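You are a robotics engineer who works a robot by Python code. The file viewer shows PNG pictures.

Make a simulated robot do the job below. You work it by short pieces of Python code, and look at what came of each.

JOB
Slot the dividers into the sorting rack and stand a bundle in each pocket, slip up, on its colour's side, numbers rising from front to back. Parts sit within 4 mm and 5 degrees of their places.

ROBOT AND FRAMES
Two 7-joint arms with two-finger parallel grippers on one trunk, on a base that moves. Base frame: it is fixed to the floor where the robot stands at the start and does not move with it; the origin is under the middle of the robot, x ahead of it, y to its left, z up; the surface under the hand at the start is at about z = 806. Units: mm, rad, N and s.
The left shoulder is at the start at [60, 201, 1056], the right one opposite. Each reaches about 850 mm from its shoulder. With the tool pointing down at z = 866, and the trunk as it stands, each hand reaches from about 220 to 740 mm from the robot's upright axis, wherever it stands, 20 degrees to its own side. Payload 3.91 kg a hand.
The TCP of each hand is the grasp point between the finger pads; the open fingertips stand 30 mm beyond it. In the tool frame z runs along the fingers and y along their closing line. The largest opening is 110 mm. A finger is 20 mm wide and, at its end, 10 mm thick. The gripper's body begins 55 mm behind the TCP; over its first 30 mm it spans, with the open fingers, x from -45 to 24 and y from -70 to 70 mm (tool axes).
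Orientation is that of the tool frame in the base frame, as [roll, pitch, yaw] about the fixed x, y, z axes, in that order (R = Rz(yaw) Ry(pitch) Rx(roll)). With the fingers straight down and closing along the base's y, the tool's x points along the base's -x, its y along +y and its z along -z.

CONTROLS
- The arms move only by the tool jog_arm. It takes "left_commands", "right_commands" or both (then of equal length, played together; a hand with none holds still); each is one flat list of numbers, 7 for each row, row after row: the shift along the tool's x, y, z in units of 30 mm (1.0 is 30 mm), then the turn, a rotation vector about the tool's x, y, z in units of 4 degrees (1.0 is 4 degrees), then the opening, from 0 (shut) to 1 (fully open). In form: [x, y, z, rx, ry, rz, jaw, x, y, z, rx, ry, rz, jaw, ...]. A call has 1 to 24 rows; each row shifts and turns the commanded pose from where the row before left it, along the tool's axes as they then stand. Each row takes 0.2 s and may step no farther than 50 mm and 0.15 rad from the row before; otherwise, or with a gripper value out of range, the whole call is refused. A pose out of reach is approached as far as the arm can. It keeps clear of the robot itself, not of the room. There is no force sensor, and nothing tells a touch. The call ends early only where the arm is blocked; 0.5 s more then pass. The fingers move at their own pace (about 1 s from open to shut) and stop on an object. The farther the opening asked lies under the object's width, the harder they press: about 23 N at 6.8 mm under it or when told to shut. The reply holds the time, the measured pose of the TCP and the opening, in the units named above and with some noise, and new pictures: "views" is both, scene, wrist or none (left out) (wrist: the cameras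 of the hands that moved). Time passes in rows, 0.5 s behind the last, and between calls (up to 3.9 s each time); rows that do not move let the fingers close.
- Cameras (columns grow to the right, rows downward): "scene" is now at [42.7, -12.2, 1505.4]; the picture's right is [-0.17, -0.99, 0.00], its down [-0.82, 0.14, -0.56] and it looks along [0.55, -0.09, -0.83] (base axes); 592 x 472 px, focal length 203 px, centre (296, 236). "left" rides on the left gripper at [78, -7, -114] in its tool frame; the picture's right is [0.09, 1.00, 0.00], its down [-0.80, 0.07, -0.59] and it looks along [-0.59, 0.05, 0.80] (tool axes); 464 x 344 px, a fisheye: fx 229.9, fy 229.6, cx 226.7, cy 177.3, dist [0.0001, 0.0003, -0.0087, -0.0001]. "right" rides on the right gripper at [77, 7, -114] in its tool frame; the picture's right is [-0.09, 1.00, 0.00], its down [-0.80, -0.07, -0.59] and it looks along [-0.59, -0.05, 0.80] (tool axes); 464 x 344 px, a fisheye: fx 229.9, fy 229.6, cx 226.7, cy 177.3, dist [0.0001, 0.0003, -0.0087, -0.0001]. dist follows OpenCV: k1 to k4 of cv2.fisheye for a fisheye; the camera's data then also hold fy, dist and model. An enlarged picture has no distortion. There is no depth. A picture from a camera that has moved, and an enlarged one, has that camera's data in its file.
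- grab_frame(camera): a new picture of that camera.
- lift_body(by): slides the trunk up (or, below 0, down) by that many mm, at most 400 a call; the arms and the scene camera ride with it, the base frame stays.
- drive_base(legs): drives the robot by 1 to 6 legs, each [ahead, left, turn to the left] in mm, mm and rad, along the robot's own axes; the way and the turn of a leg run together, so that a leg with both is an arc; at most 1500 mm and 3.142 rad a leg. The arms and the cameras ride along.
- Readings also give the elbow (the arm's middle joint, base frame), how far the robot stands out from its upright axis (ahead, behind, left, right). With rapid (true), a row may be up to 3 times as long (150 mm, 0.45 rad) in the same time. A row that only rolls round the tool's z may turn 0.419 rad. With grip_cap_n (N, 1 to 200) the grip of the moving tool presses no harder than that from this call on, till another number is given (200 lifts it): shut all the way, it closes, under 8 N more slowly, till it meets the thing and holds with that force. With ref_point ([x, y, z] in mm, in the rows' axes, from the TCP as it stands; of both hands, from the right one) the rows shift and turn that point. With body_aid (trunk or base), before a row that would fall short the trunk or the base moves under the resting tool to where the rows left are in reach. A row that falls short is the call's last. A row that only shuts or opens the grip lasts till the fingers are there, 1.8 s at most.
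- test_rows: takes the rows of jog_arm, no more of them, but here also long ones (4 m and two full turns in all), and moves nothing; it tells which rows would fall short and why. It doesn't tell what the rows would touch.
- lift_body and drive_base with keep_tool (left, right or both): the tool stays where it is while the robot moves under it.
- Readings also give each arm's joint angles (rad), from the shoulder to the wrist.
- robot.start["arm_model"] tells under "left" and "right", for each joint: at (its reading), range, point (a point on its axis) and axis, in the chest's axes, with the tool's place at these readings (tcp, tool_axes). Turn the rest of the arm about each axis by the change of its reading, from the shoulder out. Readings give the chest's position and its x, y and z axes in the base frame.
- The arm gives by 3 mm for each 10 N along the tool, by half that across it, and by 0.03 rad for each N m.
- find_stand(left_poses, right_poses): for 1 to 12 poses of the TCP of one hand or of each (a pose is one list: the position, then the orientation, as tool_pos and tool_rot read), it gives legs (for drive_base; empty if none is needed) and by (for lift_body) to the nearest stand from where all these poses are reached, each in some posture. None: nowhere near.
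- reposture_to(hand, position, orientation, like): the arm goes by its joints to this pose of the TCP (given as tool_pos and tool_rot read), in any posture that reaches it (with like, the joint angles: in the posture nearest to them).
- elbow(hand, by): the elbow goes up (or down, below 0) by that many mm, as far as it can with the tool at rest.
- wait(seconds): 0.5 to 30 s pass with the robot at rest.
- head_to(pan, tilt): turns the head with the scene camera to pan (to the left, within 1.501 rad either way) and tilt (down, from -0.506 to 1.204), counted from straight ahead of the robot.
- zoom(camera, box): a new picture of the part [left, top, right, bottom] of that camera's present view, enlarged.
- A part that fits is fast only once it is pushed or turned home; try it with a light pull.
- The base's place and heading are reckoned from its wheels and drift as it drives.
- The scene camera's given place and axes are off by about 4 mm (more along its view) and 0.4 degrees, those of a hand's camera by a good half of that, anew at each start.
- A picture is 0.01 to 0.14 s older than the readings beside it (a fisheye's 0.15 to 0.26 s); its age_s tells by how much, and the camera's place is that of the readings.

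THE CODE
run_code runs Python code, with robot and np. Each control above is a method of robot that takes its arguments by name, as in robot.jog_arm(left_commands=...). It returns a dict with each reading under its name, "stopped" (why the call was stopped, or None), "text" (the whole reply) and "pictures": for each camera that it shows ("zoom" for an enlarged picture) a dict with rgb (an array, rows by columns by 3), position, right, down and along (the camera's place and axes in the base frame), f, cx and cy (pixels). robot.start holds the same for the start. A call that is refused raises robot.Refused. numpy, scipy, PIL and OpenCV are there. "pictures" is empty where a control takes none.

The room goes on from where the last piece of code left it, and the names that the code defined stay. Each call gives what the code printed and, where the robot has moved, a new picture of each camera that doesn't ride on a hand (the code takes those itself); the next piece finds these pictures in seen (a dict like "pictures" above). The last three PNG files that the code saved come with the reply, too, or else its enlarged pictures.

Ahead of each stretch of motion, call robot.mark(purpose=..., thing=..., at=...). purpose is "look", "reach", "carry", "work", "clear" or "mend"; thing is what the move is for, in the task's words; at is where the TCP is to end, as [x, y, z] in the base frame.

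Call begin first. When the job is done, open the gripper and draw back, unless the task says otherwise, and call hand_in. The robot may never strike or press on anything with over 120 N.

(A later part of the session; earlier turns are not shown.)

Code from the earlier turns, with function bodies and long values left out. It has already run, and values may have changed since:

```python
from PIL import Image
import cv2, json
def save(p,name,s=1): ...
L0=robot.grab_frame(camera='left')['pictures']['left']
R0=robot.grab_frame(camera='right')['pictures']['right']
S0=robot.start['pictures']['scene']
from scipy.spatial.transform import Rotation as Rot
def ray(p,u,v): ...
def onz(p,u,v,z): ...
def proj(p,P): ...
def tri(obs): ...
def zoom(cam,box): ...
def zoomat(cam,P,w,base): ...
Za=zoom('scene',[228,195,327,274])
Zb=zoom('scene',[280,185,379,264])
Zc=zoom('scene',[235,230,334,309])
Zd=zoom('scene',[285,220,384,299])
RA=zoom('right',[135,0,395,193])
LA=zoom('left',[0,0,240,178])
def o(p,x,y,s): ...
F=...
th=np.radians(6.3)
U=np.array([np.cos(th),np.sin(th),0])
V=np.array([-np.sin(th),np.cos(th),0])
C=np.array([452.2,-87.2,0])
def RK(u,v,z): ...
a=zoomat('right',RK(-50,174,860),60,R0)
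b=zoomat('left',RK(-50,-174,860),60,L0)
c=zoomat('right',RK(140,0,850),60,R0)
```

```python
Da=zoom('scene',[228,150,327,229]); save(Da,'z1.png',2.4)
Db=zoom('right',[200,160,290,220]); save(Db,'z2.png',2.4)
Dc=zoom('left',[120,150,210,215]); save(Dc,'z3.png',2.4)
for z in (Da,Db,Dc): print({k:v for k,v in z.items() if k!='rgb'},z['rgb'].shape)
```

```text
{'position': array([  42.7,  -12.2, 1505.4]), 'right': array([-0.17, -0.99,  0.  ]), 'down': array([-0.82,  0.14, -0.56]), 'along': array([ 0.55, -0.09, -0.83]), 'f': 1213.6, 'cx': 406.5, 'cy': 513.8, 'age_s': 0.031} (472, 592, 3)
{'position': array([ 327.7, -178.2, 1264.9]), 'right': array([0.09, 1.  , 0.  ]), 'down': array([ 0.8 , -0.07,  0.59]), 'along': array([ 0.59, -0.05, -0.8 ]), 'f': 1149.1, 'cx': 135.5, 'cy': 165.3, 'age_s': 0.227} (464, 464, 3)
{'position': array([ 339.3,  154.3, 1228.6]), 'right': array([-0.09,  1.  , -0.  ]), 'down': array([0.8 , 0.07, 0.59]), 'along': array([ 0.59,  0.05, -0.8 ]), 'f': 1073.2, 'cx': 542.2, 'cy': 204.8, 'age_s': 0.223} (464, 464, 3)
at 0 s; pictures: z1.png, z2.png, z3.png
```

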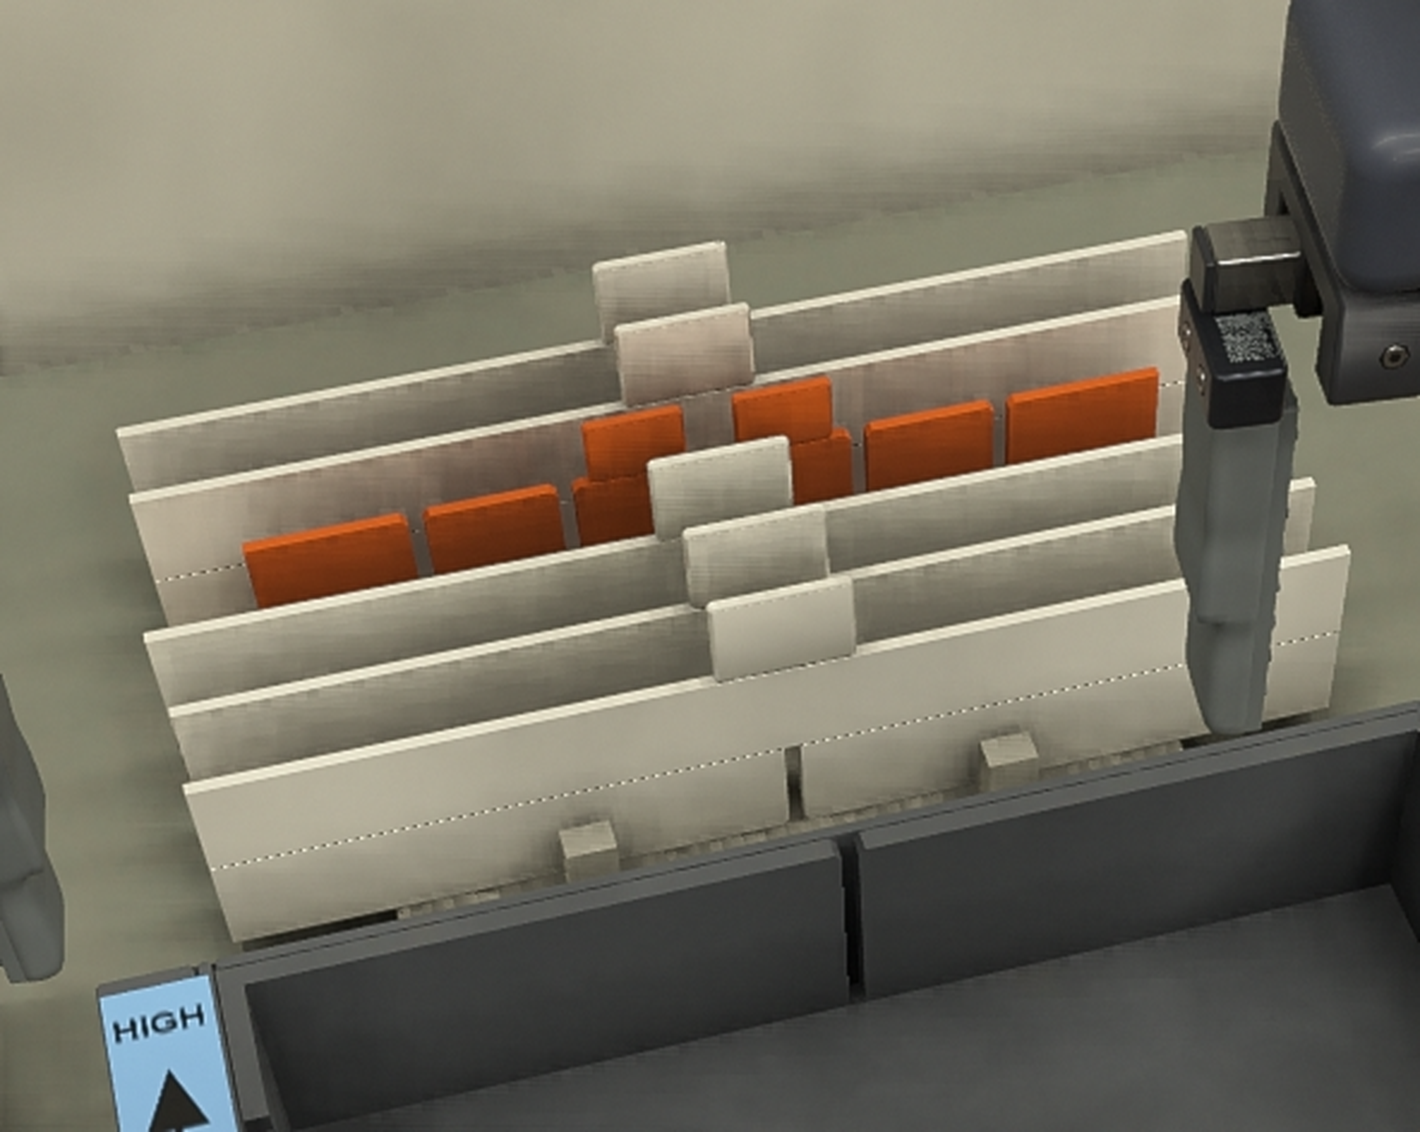

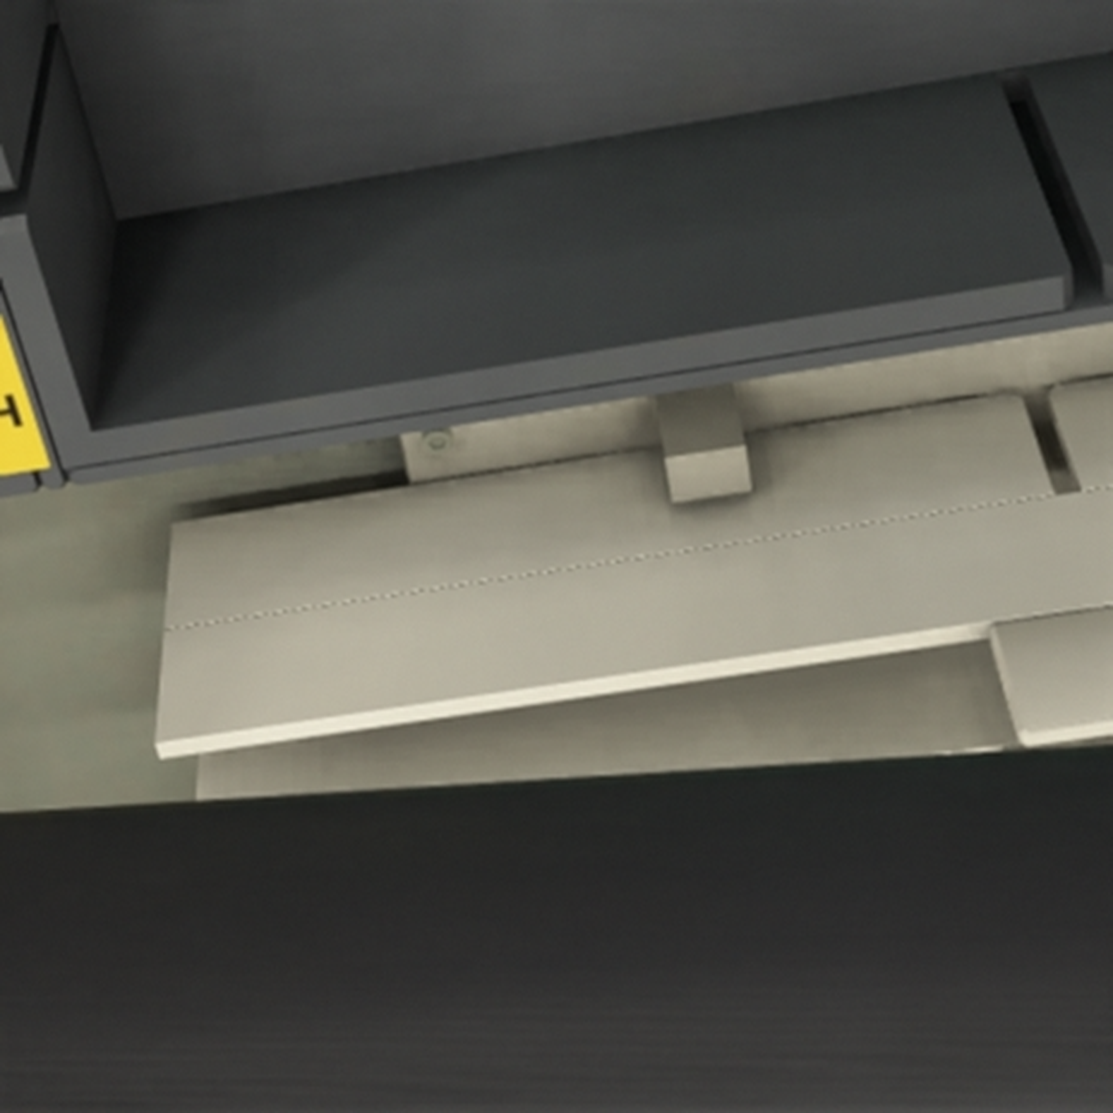

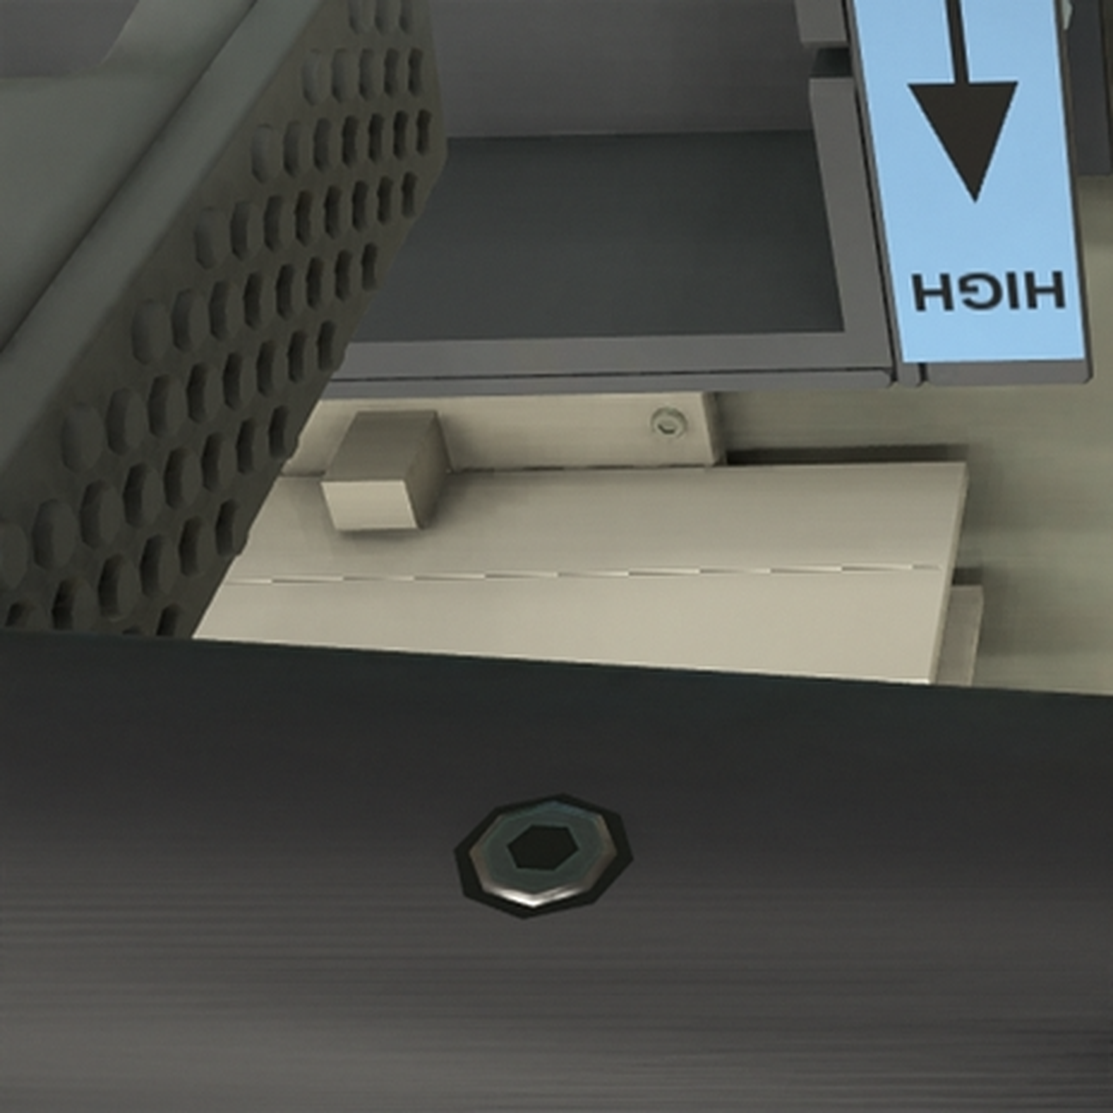

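```python
from scipy.optimize import least_squares
from scipy.ndimage import map_coordinates
CAL={c:np.zeros(6) for c in ('scene','left','right')}
SHOT={}
def Rc(p):
    M=np.stack([p['right'],p['down'],p['along']],1).astype(float)
    u_,_,vt=np.linalg.svd(M); return u_@vt
def cor(p,cal=None,shot=None):
    d=(cal or CAL)[p['cam']].copy()
    sh=(shot if shot is not None else SHOT).get(p.get('shot'))
    if sh is not None: d=d+sh
    R=p.get('_R')
    if R is None: R=Rc(p); p['_R']=R
    R2=R@Rot.from_rotvec(d[3:]).as_matrix()
    q=dict(p); q['position']=np.array(p['position'])+R@d[:3]; q['right'],q['down'],q['along']=R2.T
    return q
def tag(p,cam,shot): p['cam']=cam; p['shot']=cam+str(shot); return p
for p in (S0,Za,Zb,Zc,Zd,Da): tag(p,'scene',0)
for p in (R0,RA,Db,a,c): tag(p,'right',0)
for p in (L0,LA,Dc,b): tag(p,'left',0)
BASE={'scene':S0,'left':L0,'right':R0}; SID=[0]
def zat(cam,P,w):
    base=BASE[cam]
    return tag(zoomat(cam,P,w,cor(base)),cam,SID[0])
def sample(p,P):
    uv=proj(cor(p),P); img=p['rgb'].astype(np.float32)
    return np.stack([map_coordinates(img[...,k],[uv[...,1]-.5,uv[...,0]-.5],order=1,cval=0) for k in range(3)],-1)
def patch(p,P0,e1,e2,h1,h2,res):
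    a_=np.arange(-h1,h1+1e-6,res); b_=np.arange(-h2,h2+1e-6,res)
    P=P0+a_[None,:,None]*e1+b_[:,None,None]*e2
    return sample(p,P),a_,b_
def crossing(prof,x):
    g=np.abs(np.gradient(prof)); i=np.argmax(g[2:-2])+2
    lo=i
    while lo>0 and g[lo-1]>0.3*g[i]: lo-=1
    hi=i
    while hi<len(g)-1 and g[hi+1]>0.3*g[i]: hi+=1
    w=g[lo:hi+1]; return (w*x[lo:hi+1]).sum()/w.sum(), g[i]
def labelcorner(p,P0,su,sv,col):
    # su,sv : direction (in U,V) of the label's inside
    P=np.array(P0,float)
    for it in range(3):
        rng=7 if it==0 else 3
        def ch(im): return im[...,2]-im[...,0]+0.5*im[...,1] if col=='b' else im[...,0]-im[...,2]
        im,aa,bb=patch(p,P+sv*V*(9 if it==0 else 5),U,V,rng,2,0.1); du,g1=crossing(ch(im).mean(0),aa)
        im,aa,bb=patch(p,P+U*du+su*U*4.5,V,U,rng,2,0.1); dv,g2=crossing(ch(im).mean(0),aa)
        P=P+du*U+dv*V
    return proj(cor(p),P),P
PT={k:tri(v)[0] for k,v in F.items()}
def lab_sign(k):
    col,fn,io=k.split('_'); su=-1 if fn=='far' else 1
    sv=(1 if col=='b' else -1)*(1 if io=='in' else -1); return su,sv,col
OBS=[]
tiles=[]
for cam in ('scene','left','right'):
    row=[]
    for k in F:
        z=zat(cam,PT[k],99 if cam=='scene' else 50)
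        uv,P=labelcorner(z,PT[k],*lab_sign(k))
        OBS.append((k,z,uv[0],uv[1],0.5))
        im,_,_=patch(z,P,-V,-U,12,12,0.15); im=im.astype(np.uint8).copy(); cv2.drawMarker(im,(80,80),(255,0,0),cv2.MARKER_CROSS,14,1); row.append(im)
    tiles.append(np.hstack(row))
Image.fromarray(np.vstack(tiles)).save('z1.png')
```

```text
code8:39: RuntimeWarning: invalid value encountered in scalar divide
  w=g[lo:hi+1]; return (w*x[lo:hi+1]).sum()/w.sum(), g[i]
at 0 s; pictures: z1.png
```

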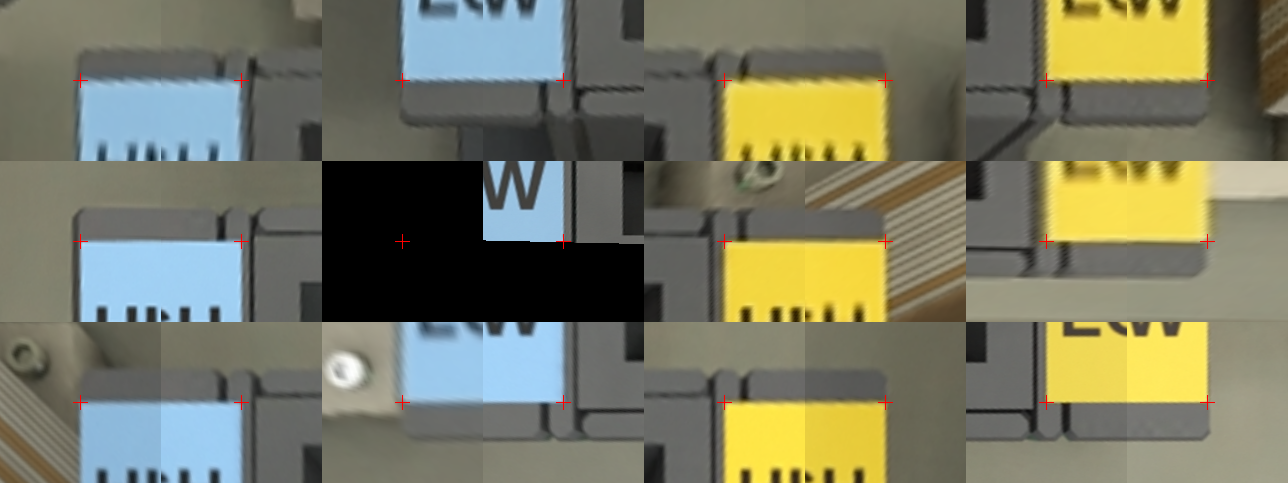

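```python
OBS=[ob for ob in OBS if not(ob[1]['cam']=='left' and ob[0].startswith('b_near'))]
OBS+= [('b_near_out',LA,1032/2.5,567/2.5,0.5),('b_near_in',LA,969/2.5,568/2.5,0.5)]
s=2.4
OBS+=[('d1_tr',Da,1349/s,549/s,1),('d1_tr',Db,156/s,744/s,1),
      ('d1_br',Da,1329/s,707/s,1),('d1_br',Db,173/s,522/s,1),
      ('d1_bl',Da,234/s,942/s,1),('d1_bl',Dc,964/s,463/s,1),
      ('d1_notch',Da,793/s,746/s,1),('d1_notch',Db,1068/s,493/s,1),
      ('postR_a',Da,1037/s,756/s,1),('postR_a',Db,665/s,457/s,1),
      ('postL_a',Da,565/s,856/s,1),('postL_a',Dc,406/s,480/s,1),
      ('postL_b',Da,617/s,847/s,1),('postL_b',Dc,322/s,482/s,1),
      ('floor_fr',Da,1390/s,884/s,1),('floor_fr',Db,117/s,219/s,1)]
RP=np.array([452.2,-87.2,876.5,np.radians(6.3),149.,182.,212.]) # cx,cy,z,th,hl,vin,vout
def labpt(k,rp):
    col,fn,io=k.split('_'); u=rp[4]*(1 if fn=='far' else -1); v=(rp[5] if io=='in' else rp[6])*(1 if col=='b' else -1)
    return np.array([rp[0]+u*np.cos(rp[3])-v*np.sin(rp[3]),rp[1]+u*np.sin(rp[3])+v*np.cos(rp[3]),rp[2]])
EXTRA=[]
def BA(verbose=True,shot_p=0.3,shot_r=0.0008):
    global RP,C,U,V,th
    names=sorted({ob[0] for ob in OBS if ob[0] not in F})
    for n in names:
        if n not in PT: PT[n]=tri([(cor(ob[1]),ob[2],ob[3]) for ob in OBS if ob[0]==n])[0]
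    shots=sorted({ob[1]['shot'] for ob in OBS})
    cams=['scene','left','right']
    x0=np.concatenate([CAL[c] for c in cams]+[SHOT.get(s_,np.zeros(6)) for s_ in shots]+[RP]+[PT[n] for n in names])
    def unpack(x):
        cal={c:x[6*i:6*i+6] for i,c in enumerate(cams)}; i=18
        sh={s_:x[i+6*j:i+6*j+6] for j,s_ in enumerate(shots)}; i+=6*len(shots)
        rp=x[i:i+7]; i+=7
        pt={n:x[i+3*j:i+3*j+3] for j,n in enumerate(names)}
        for k in F: pt[k]=labpt(k,rp)
        return cal,sh,rp,pt
    def res(x):
        cal,sh,rp,pt=unpack(x); r=[]
        for k,p,u,v,sg in OBS:
            r.append((proj(cor(p,cal,sh),pt[k])-[u,v])/sg)
        for c_ in cams:
            sp=np.array([2.3,2.3,4]) if c_=='scene' else np.array([1.3,1.3,2.2]); sr=np.radians(0.25 if c_=='scene' else 0.15)
            r.append(cal[c_][:3]/sp); r.append(cal[c_][3:]/sr)
        for s_ in shots: r.append(sh[s_][:3]/shot_p); r.append(sh[s_][3:]/shot_r)
        for fn in EXTRA: r.append(fn(cal,sh,rp,pt))
        return np.concatenate(r)
    sol=least_squares(res,x0,x_scale='jac',loss='soft_l1',f_scale=2)
    cal,sh,rp,pt=unpack(sol.x); CAL.update(cal); SHOT.update(sh); RP=rp; PT.update(pt)
    th=rp[3]; C=np.array([rp[0],rp[1],0]); U=np.array([np.cos(th),np.sin(th),0]); V=np.array([-np.sin(th),np.cos(th),0])
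    if verbose:
        r=res(sol.x)[:2*len(OBS)].reshape(-1,2)
        print('rms',np.sqrt((r**2).mean()),'worst',[(OBS[i][0],OBS[i][1]['shot'],r[i]) for i in np.argsort(-np.abs(r).max(1))[:4]])
        for c_ in cams: print(c_,CAL[c_][:3],np.degrees(CAL[c_][3:]))
        cov=np.linalg.pinv(sol.jac.T@sol.jac); i=18+6*len(shots)
        print('RP',rp,np.degrees(rp[3]),'sd',np.sqrt(np.diag(cov)[i:i+3]),np.degrees(np.sqrt(cov[i+3,i+3])))
    return names
def toRK(P): P=np.asarray(P); return np.stack([(P-C)@U,(P-C)@V,P[...,2]],-1)
for n in BA(): print(n,PT[n],toRK(PT[n]))
```

```text
rms 0.3240497384552773 worst [('d1_tr', 'scene0', array([0.54, 1.25])), ('b_far_in', 'scene0', array([-0.89,  0.1 ])), ('b_near_in', 'left0', array([-0.73,  0.3 ])), ('d1_tr', 'right0', array([0.28, 0.72]))]
scene [-0.31 -0.66 -4.1 ] [ 0.07  0.14 -0.  ]
left [-0.47  1.2   0.34] [-0.07  0.28  0.08]
right [ 0.19 -1.62  0.61] [ 0.15 -0.14 -0.19]
RP [453.68 -88.5  873.     0.11 150.03 183.93 214.03] 6.449239226635646 sd [1.56 1.04 2.62] 0.11290647984688294
d1_bl [649.32 115.27 808.23] [217.28 180.51 808.23]
d1_br [ 690.38 -243.68  806.83] [ 217.77 -180.78  806.83]
d1_notch [670.64 -64.18 840.88] [218.32  -0.2  840.88]
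d1_tr [ 692.29 -243.87  873.32] [ 219.64 -181.18  873.32]
floor_fr [ 617.09 -246.35  801.45] [ 144.64 -175.2   801.45]
postL_a [647.58  10.35 829.14] [203.77  76.45 829.14]
postL_b [649.6   -5.89 828.64] [203.96  60.09 828.64]
postR_a [ 666.39 -140.97  826.7 ] [205.47 -76.02 826.7 ]
at 0 s; pictures: none, as the robot has not moved
```

```python
def Z(p,x,y,s,z): return toRK(onz(cor(p),x/s,y/s,z))
def onu(p,x,y,s,u):
    q=cor(p); d=ray(q,x/s,y/s); o_=q['position']; t=(u-(o_-C)@U)/(d@U); return toRK(o_+t*d)
zt=873.5
for n,(x,y) in dict(d1L=(184,793),d1Lb=(183,786),d1R=(1349,552),d2L=(169,717),d2R=(1314,485),d3L=(144,641),d5L=(130,503),d6L=(117,436),d6R=(1186,238),rL=(244,551),rR=(1158,375)).items(): print(n,Z(Da,x,y,2.4,zt))
print('tab1',onu(Da,708,608,2.4,218),onu(Da,853,582,2.4,218),onu(Da,716,682,2.4,218),onu(Da,856,654,2.4,218))
def ortho(p,z,u0,u1,v0,v1,res=0.5,grid=10,name=None):
    uu=np.arange(u1,u0,-res); vv=np.arange(v1,v0,-res)
    P=C+uu[:,None,None]*U+vv[None,:,None]*V+np.array([0,0,z])
    im=np.ascontiguousarray(sample(p,P).astype(np.uint8))
    if grid:
        for g in np.arange(np.ceil(u0/grid)*grid,u1,grid):
            y=int(round((u1-g)/res)); cv2.line(im,(0,y),(10,y),(0,255,0),1); cv2.putText(im,'%d'%g,(12,y+4),0,0.38,(0,255,0),1)
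        for g in np.arange(np.ceil(v0/grid)*grid,v1,grid):
            x=int(round((v1-g)/res)); cv2.line(im,(x,0),(x,10),(0,255,0),1); cv2.putText(im,'%d'%g,(x-12,22),0,0.38,(0,255,0),1)
    if name: Image.fromarray(im).save(name)
    return im
ortho(Da,zt,120,460,-200,200,0.33,20,'z1.png')
print('table',[onz(cor(S0),x,y,805) for x,y in [(150,335),(465,243),(107,320),(232,178)]])
```

```text
d1L [219.54 181.17 873.5 ]
d1Lb [222.37 181.08 873.5 ]
d1R [ 219.57 -180.71  873.5 ]
d2L [251.13 181.38 873.5 ]
d2R [ 251.17 -180.6   873.5 ]
d3L [284.85 184.52 873.5 ]
d5L [346.93 181.05 873.5 ]
d6L [379.36 181.18 873.5 ]
d6R [ 378.46 -180.47  873.5 ]
rL [315.4  149.69 873.5 ]
rR [ 314.62 -149.41  873.5 ]
tab1 [218.    22.1  905.71] [218.   -21.51 904.39] [218.    21.94 875.48] [218.   -21.46 875.09]
table [array([213.82, 422.4 , 805.  ]), array([ 354.98, -768.31,  805.  ]), array([284.33, 570.33, 805.  ]), array([915.33, 170.65, 805.  ])]
at 0 s; pictures: z1.png
```

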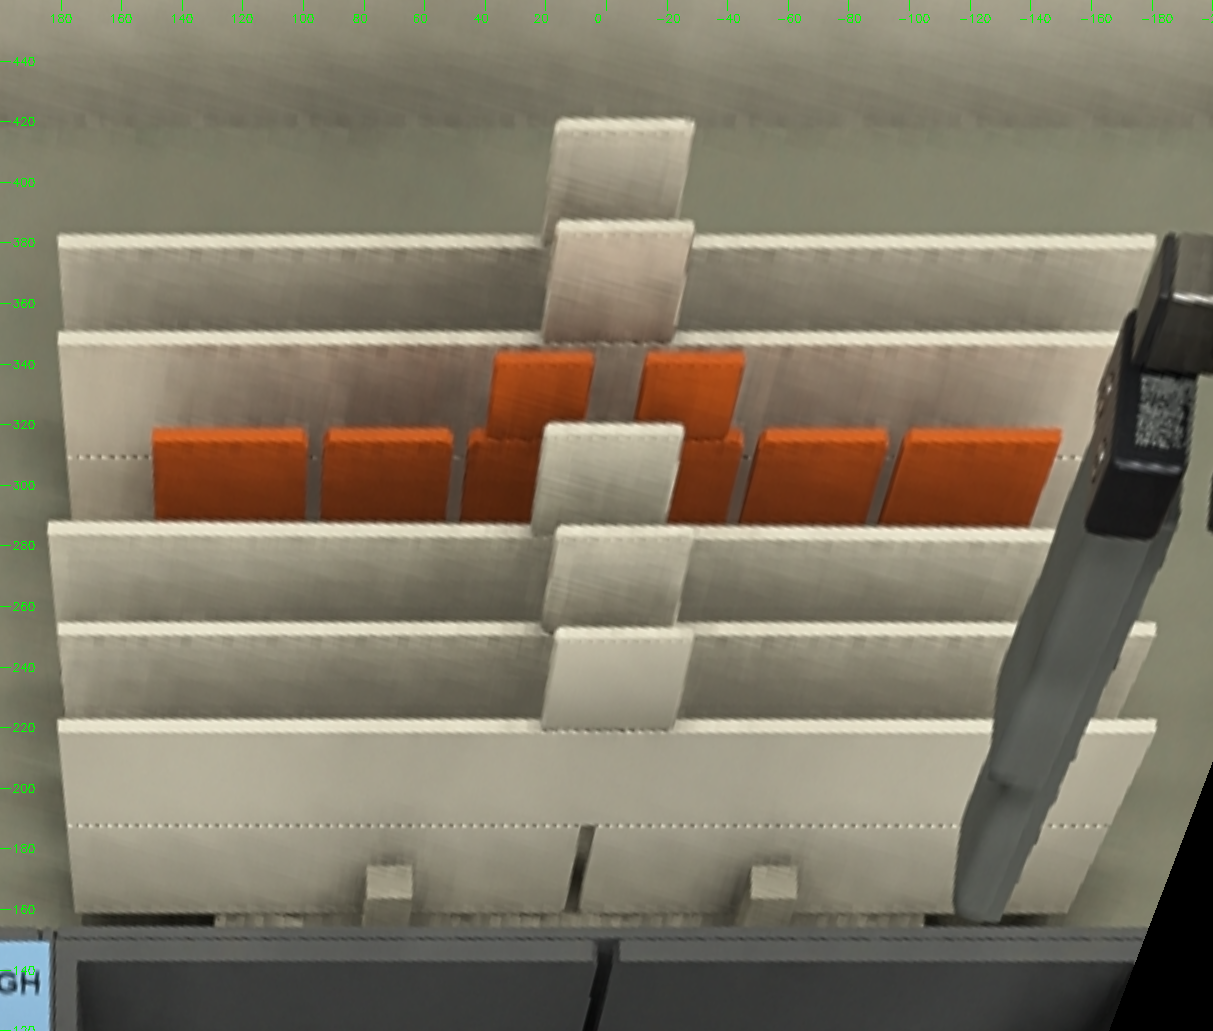

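```python
print('432',tri([(cor(RA),577/2.5,15/2.5),(cor(LA),550/2.5,140/2.5)]))
zz=tag(zoom('scene',[140,240,440,472]),'scene',0); save(zz,'z1.png',2)
za=tag(zoom('left',[0,0,120,90]),'left',0); save(za,'z2.png',2)
def Rdown(yaw): return Rot.from_euler('xyz',[np.pi,0,yaw]).as_matrix()
def pose(P,yaw): return [float(x) for x in P]+[float(np.pi),0.,float((yaw+np.pi)%(2*np.pi)-np.pi)]
for yaw in (th+np.pi/2,th-np.pi/2):
    for nm,ps in dict(red=[RK(316.5,0,905),RK(316.5,0,990)],d6=[RK(380.5,0,905),RK(380.5,0,990)],d1=[RK(220.5,0,905),RK(220.5,0,990)],all=[RK(380.5,0,905),RK(380.5,0,990),RK(-98,0,905),RK(-98,0,990)]).items():
        r=robot.find_stand(right_poses=[pose(P,yaw) for P in ps]); print(round(yaw,2),nm,r['text'])
```

```text
432 (array([178.86, -77.38, 845.52]), array([0.2, 0.2]))
1.68 red legs: [[225.0, 75.0, 0.0], [0.0, 0.0, 0.524]]
by: -200.0
1.68 d6 legs: [[225.0, 0.0, 0.0], [0.0, 0.0, 1.047]]
by: -200.0
1.68 d1 legs: [[225.0, 75.0, 0.0]]
by: -200.0
1.68 all legs: [[225.0, 75.0, 0.0], [0.0, 0.0, 1.047]]
by: -200.0
-1.46 red legs: [[225.0, 75.0, 0.0], [0.0, 0.0, 0.524]]
by: -200.0
-1.46 d6 legs: [[225.0, 0.0, 0.0], [0.0, 0.0, 1.047]]
by: -200.0
-1.46 d1 legs: [[225.0, 75.0, 0.0]]
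by: -200.0
-1.46 all legs: [[225.0, 75.0, 0.0], [0.0, 0.0, 1.047]]
by: -200.0
at 0 s; pictures: scene, z1.png, z2.png
```

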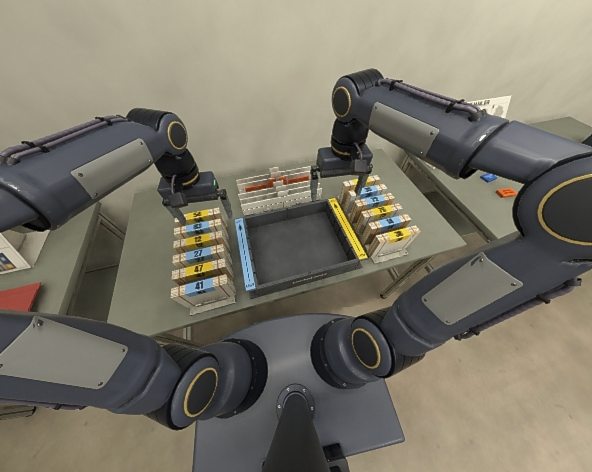

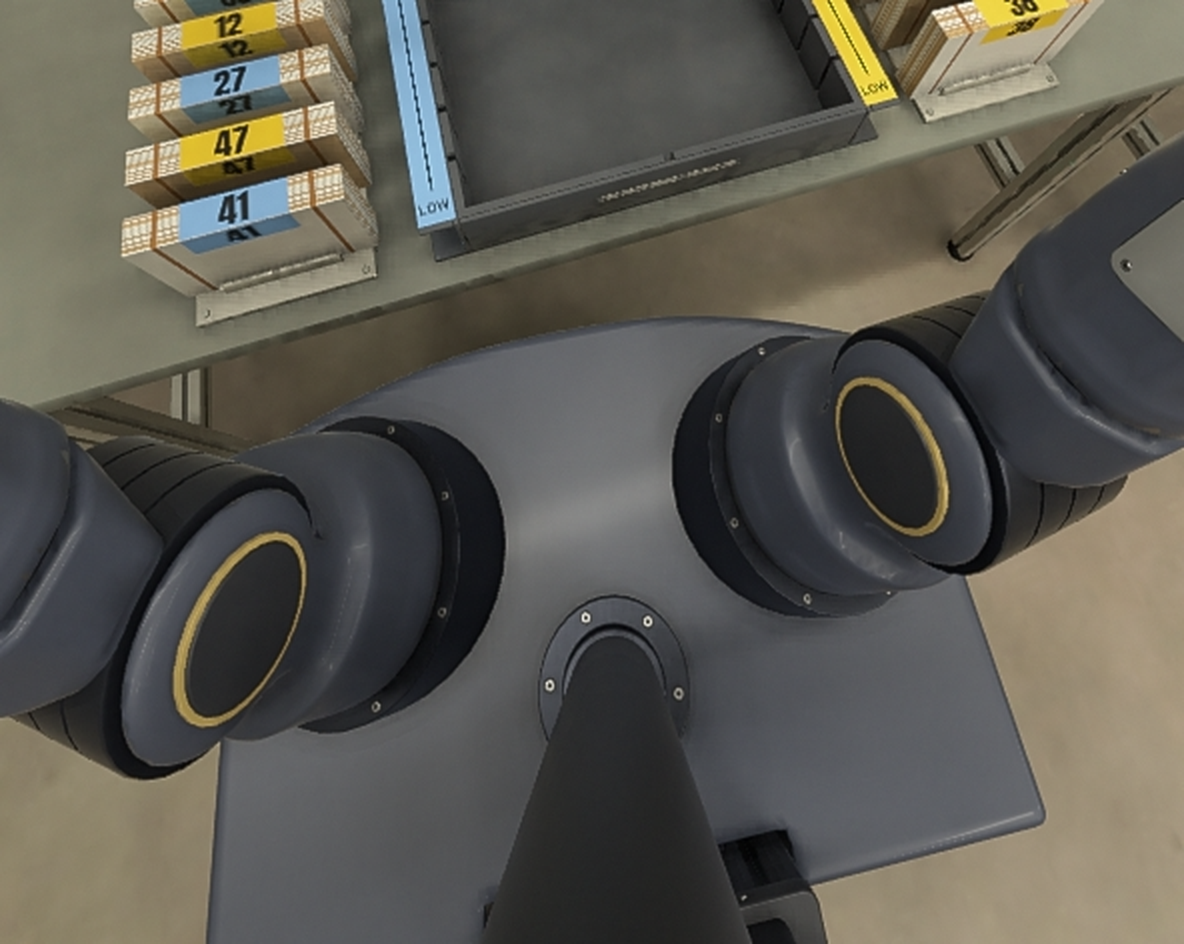

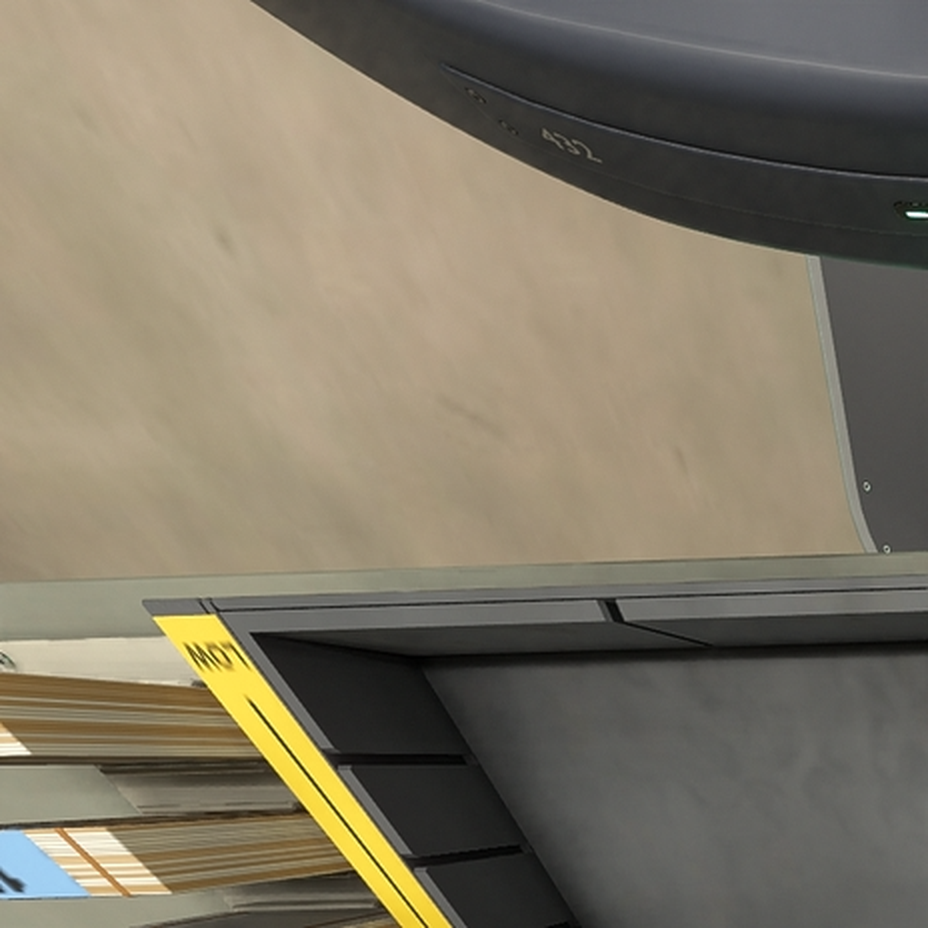

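```python
wl=tag(zoom('left',[20,0,330,60]),'left',0); save(wl,'z1.png',2.2)
wr=tag(zoom('right',[100,0,440,60]),'right',0); save(wr,'z2.png',2.2)
for z in (wl,wr): print({k:v for k,v in z.items() if k in('f','cx','cy')},z['rgb'].shape)
for z_ in (880,900):
    print(z_,[onz(cor(zz),x/2,y/2,z_)[:2] for x,y in [(1044,820),(966,578),(222,745),(208,940),(690,317),(560,330),(450,357),(330,412),(270,440),(780,322),(840,334),(614,680)]])
print('legs',onz(cor(zz),958/2,252/2,0),onz(cor(zz),190/2,420/2,0))
print('edge',[toRK(onz(cor(zz),x/2,y/2,804)) for x,y in [(60,402),(400,300),(700,212),(1100,92)]])
print('robot',toRK(np.array([2.1,0,0])))
```

```text
{'f': 167.2, 'cx': 358.4, 'cy': 358.4} (464, 464, 3)
{'f': 156.5, 'cx': 128.1, 'cy': 335.5} (464, 464, 3)
880 [array([-125.53, -229.76]), array([ -12.59, -232.1 ]), array([-13.91, 230.36]), array([-92.56, 230.03]), array([174.51, -92.92]), array([181.87,   4.8 ]), array([176.86,  86.76]), array([154.7, 172.5]), array([143.87, 213.15]), array([ 159.54, -158.75]), array([ 143.69, -200.41]), array([-23.99,  -0.82])]
900 [array([-120.24, -222.83]), array([ -10.88, -225.09]), array([-12.16, 222.66]), array([-88.31, 222.34]), array([170.27, -90.34]), array([177.39,   4.28]), array([172.54,  83.64]), array([151.08, 166.65]), array([140.6 , 206.01]), array([ 155.77, -154.07]), array([ 140.43, -194.41]), array([-21.93,  -1.17])]
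legs [ 390.43 -731.98    0.  ] [341.32 662.5    0.  ]
edge [array([-184.21,  519.52,  804.  ]), array([-180.75,  248.47,  804.  ]), array([-179.04,  -23.43,  804.  ]), array([-173.8 , -446.83,  804.  ])]
robot [-438.79  138.67    0.  ]
at 0 s; pictures: z1.png, z2.png
```

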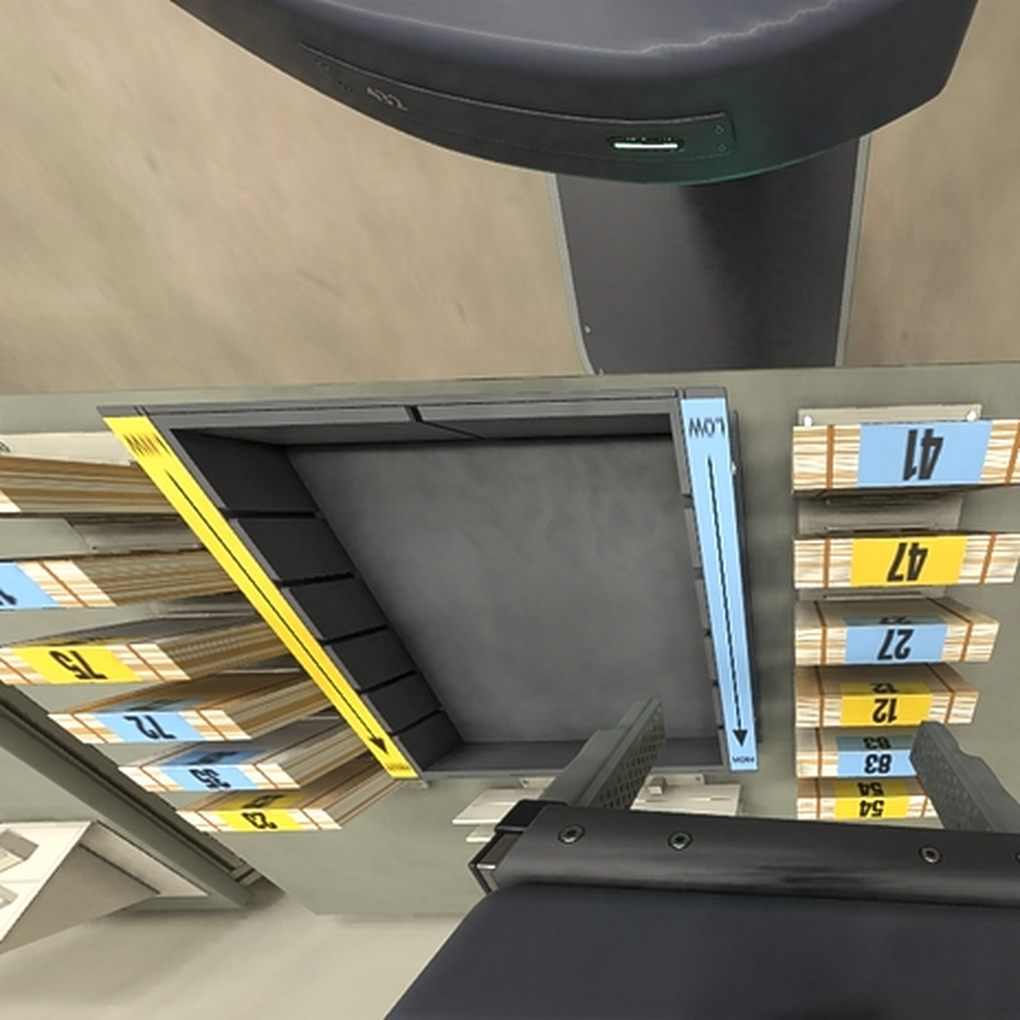

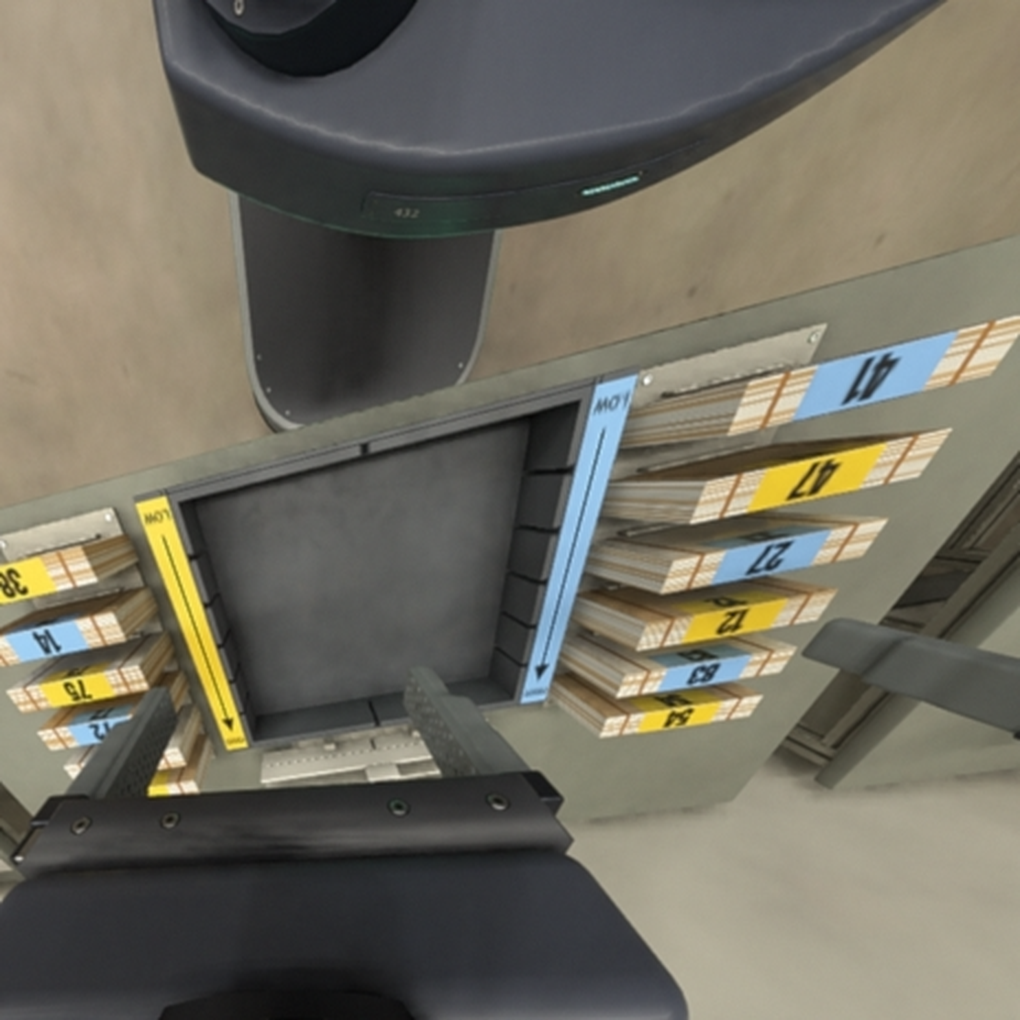

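```python
def ony(p,x,y,s,Y):
    q=cor(p); d=ray(q,x/s,y/s); o_=q['position']; return o_+d*(Y-o_[1])/d[1]
def onx(p,x,y,s,X):
    q=cor(p); d=ray(q,x/s,y/s); o_=q['position']; return o_+d*(X-o_[0])/d[0]
for Y in (222,228,234): print(Y,ony(wl,946,88,2.2,Y),ony(wr,195,168,2.2,-Y),ony(wr,168,68,2.2,-Y))
print('LED',tri([(cor(wl),614/2.2,145/2.2),(cor(wr),583/2.2,192/2.2)]),tri([(cor(wl),678/2.2,145/2.2),(cor(wr),638/2.2,178/2.2)]))
for X in (180,185,190): print(X,onx(wl,560,172,2.2,X),onx(wr,495,230,2.2,X))
print('base',[onz(cor(wr),x/2.2,y/2.2,300) for x,y in [(232,200),(255,390),(290,430),(497,235),(475,365)]])
zq=zat('left',RK(150,-340,920),40); save(zq,'z1.png',2)
AM=robot.start['arm_model']
def fk(hand,q):
    m=AM[hand]; R=np.eye(3); t=np.zeros(3); pts=[]
    for i in range(7):
        ax=np.array(m['axis'][i]); ax=ax/np.linalg.norm(ax); p=np.array(m['point'][i]); pts.append(R@p+t)
        Ri=Rot.from_rotvec(ax*(q[i]-m['at'][i])).as_matrix()
        t=t+R@(p-Ri@p); R=R@Ri
    return R@np.array(m['tcp'])+t, R@np.array(m['tool_axes']).T, np.array(pts)
print(fk('right',AM['right']['at'])[:2])
```

```text
222 [152.53 222.   854.29] [ 152.89 -222.    857.01] [ 151.23 -222.    921.33]
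228 [135.96 228.   821.27] [ 129.23 -228.    801.7 ] [ 127.35 -228.    874.78]
234 [119.39 234.   788.24] [ 105.57 -234.    746.39] [ 103.47 -234.    828.23]
LED (array([181.45,  42.64, 846.25]), array([0.3, 0.3])) (array([178.25,  78.36, 845.33]), array([0.2, 0.2]))
180 [180.    -2.86 811.93] [180.     0.94 809.3 ]
185 [185.     2.02 824.92] [185.    -5.15 824.78]
190 [190.     6.91 837.91] [190.   -11.25 840.25]
base [array([ -51.62, -229.6 ,  300.  ]), array([ 168.75, -221.52,  300.  ]), array([ 234.34, -156.36,  300.  ]), array([ 20.84, 206.25, 300.  ]), array([171.66, 206.24, 300.  ])]
(array([ 402.3, -184.1,   96.9]), array([[-1.,  0.,  0.],
       [ 0.,  1.,  0.],
       [-0.,  0., -1.]]))
at 0 s; pictures: z1.png
```

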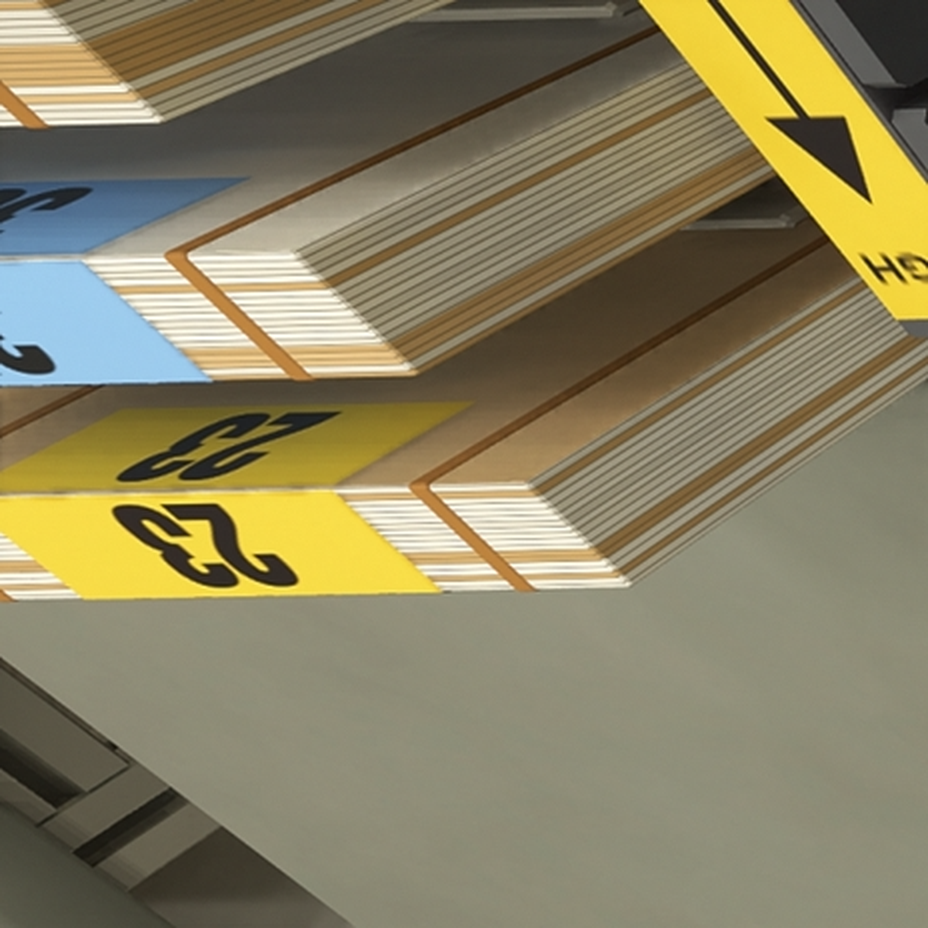

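```python
# bundle 41 top corners in left (wl) and right (wr) views
s=2.2
for a_,b_ in [((793,426),(743,383)),((794,489),(728,436)),((793,535),(703,484)),((795,588),(690,524))]:
    X,r=tri([(cor(wl),a_[0]/s,a_[1]/s),(cor(wr),b_[0]/s,b_[1]/s)]); print(toRK(X),r)
zl=zat('scene',RK(0,340,920),130); zr=zat('scene',RK(0,-340,920),99)
i1=ortho(zl,915,-190,200,230,450,0.4,20); i2=ortho(zr,915,-190,200,-450,-230,0.4,20)
Image.fromarray(np.hstack([i1,i2])).save('z1.png')
i1=ortho(wl,915,-190,200,230,450,0.4,20); i2=ortho(wl,915,-190,200,-450,-230,0.4,20)
Image.fromarray(np.hstack([i1,i2])).save('z2.png')
```

```text
[-129.46  258.75  913.87] [0.3 0.3]
[-99.44 258.92 919.03] [0.1 0.1]
[-72.38 257.53 917.05] [2.1 2.1]
[-41.94 258.85 918.64] [0.1 0.1]
at 0 s; pictures: z1.png, z2.png
```

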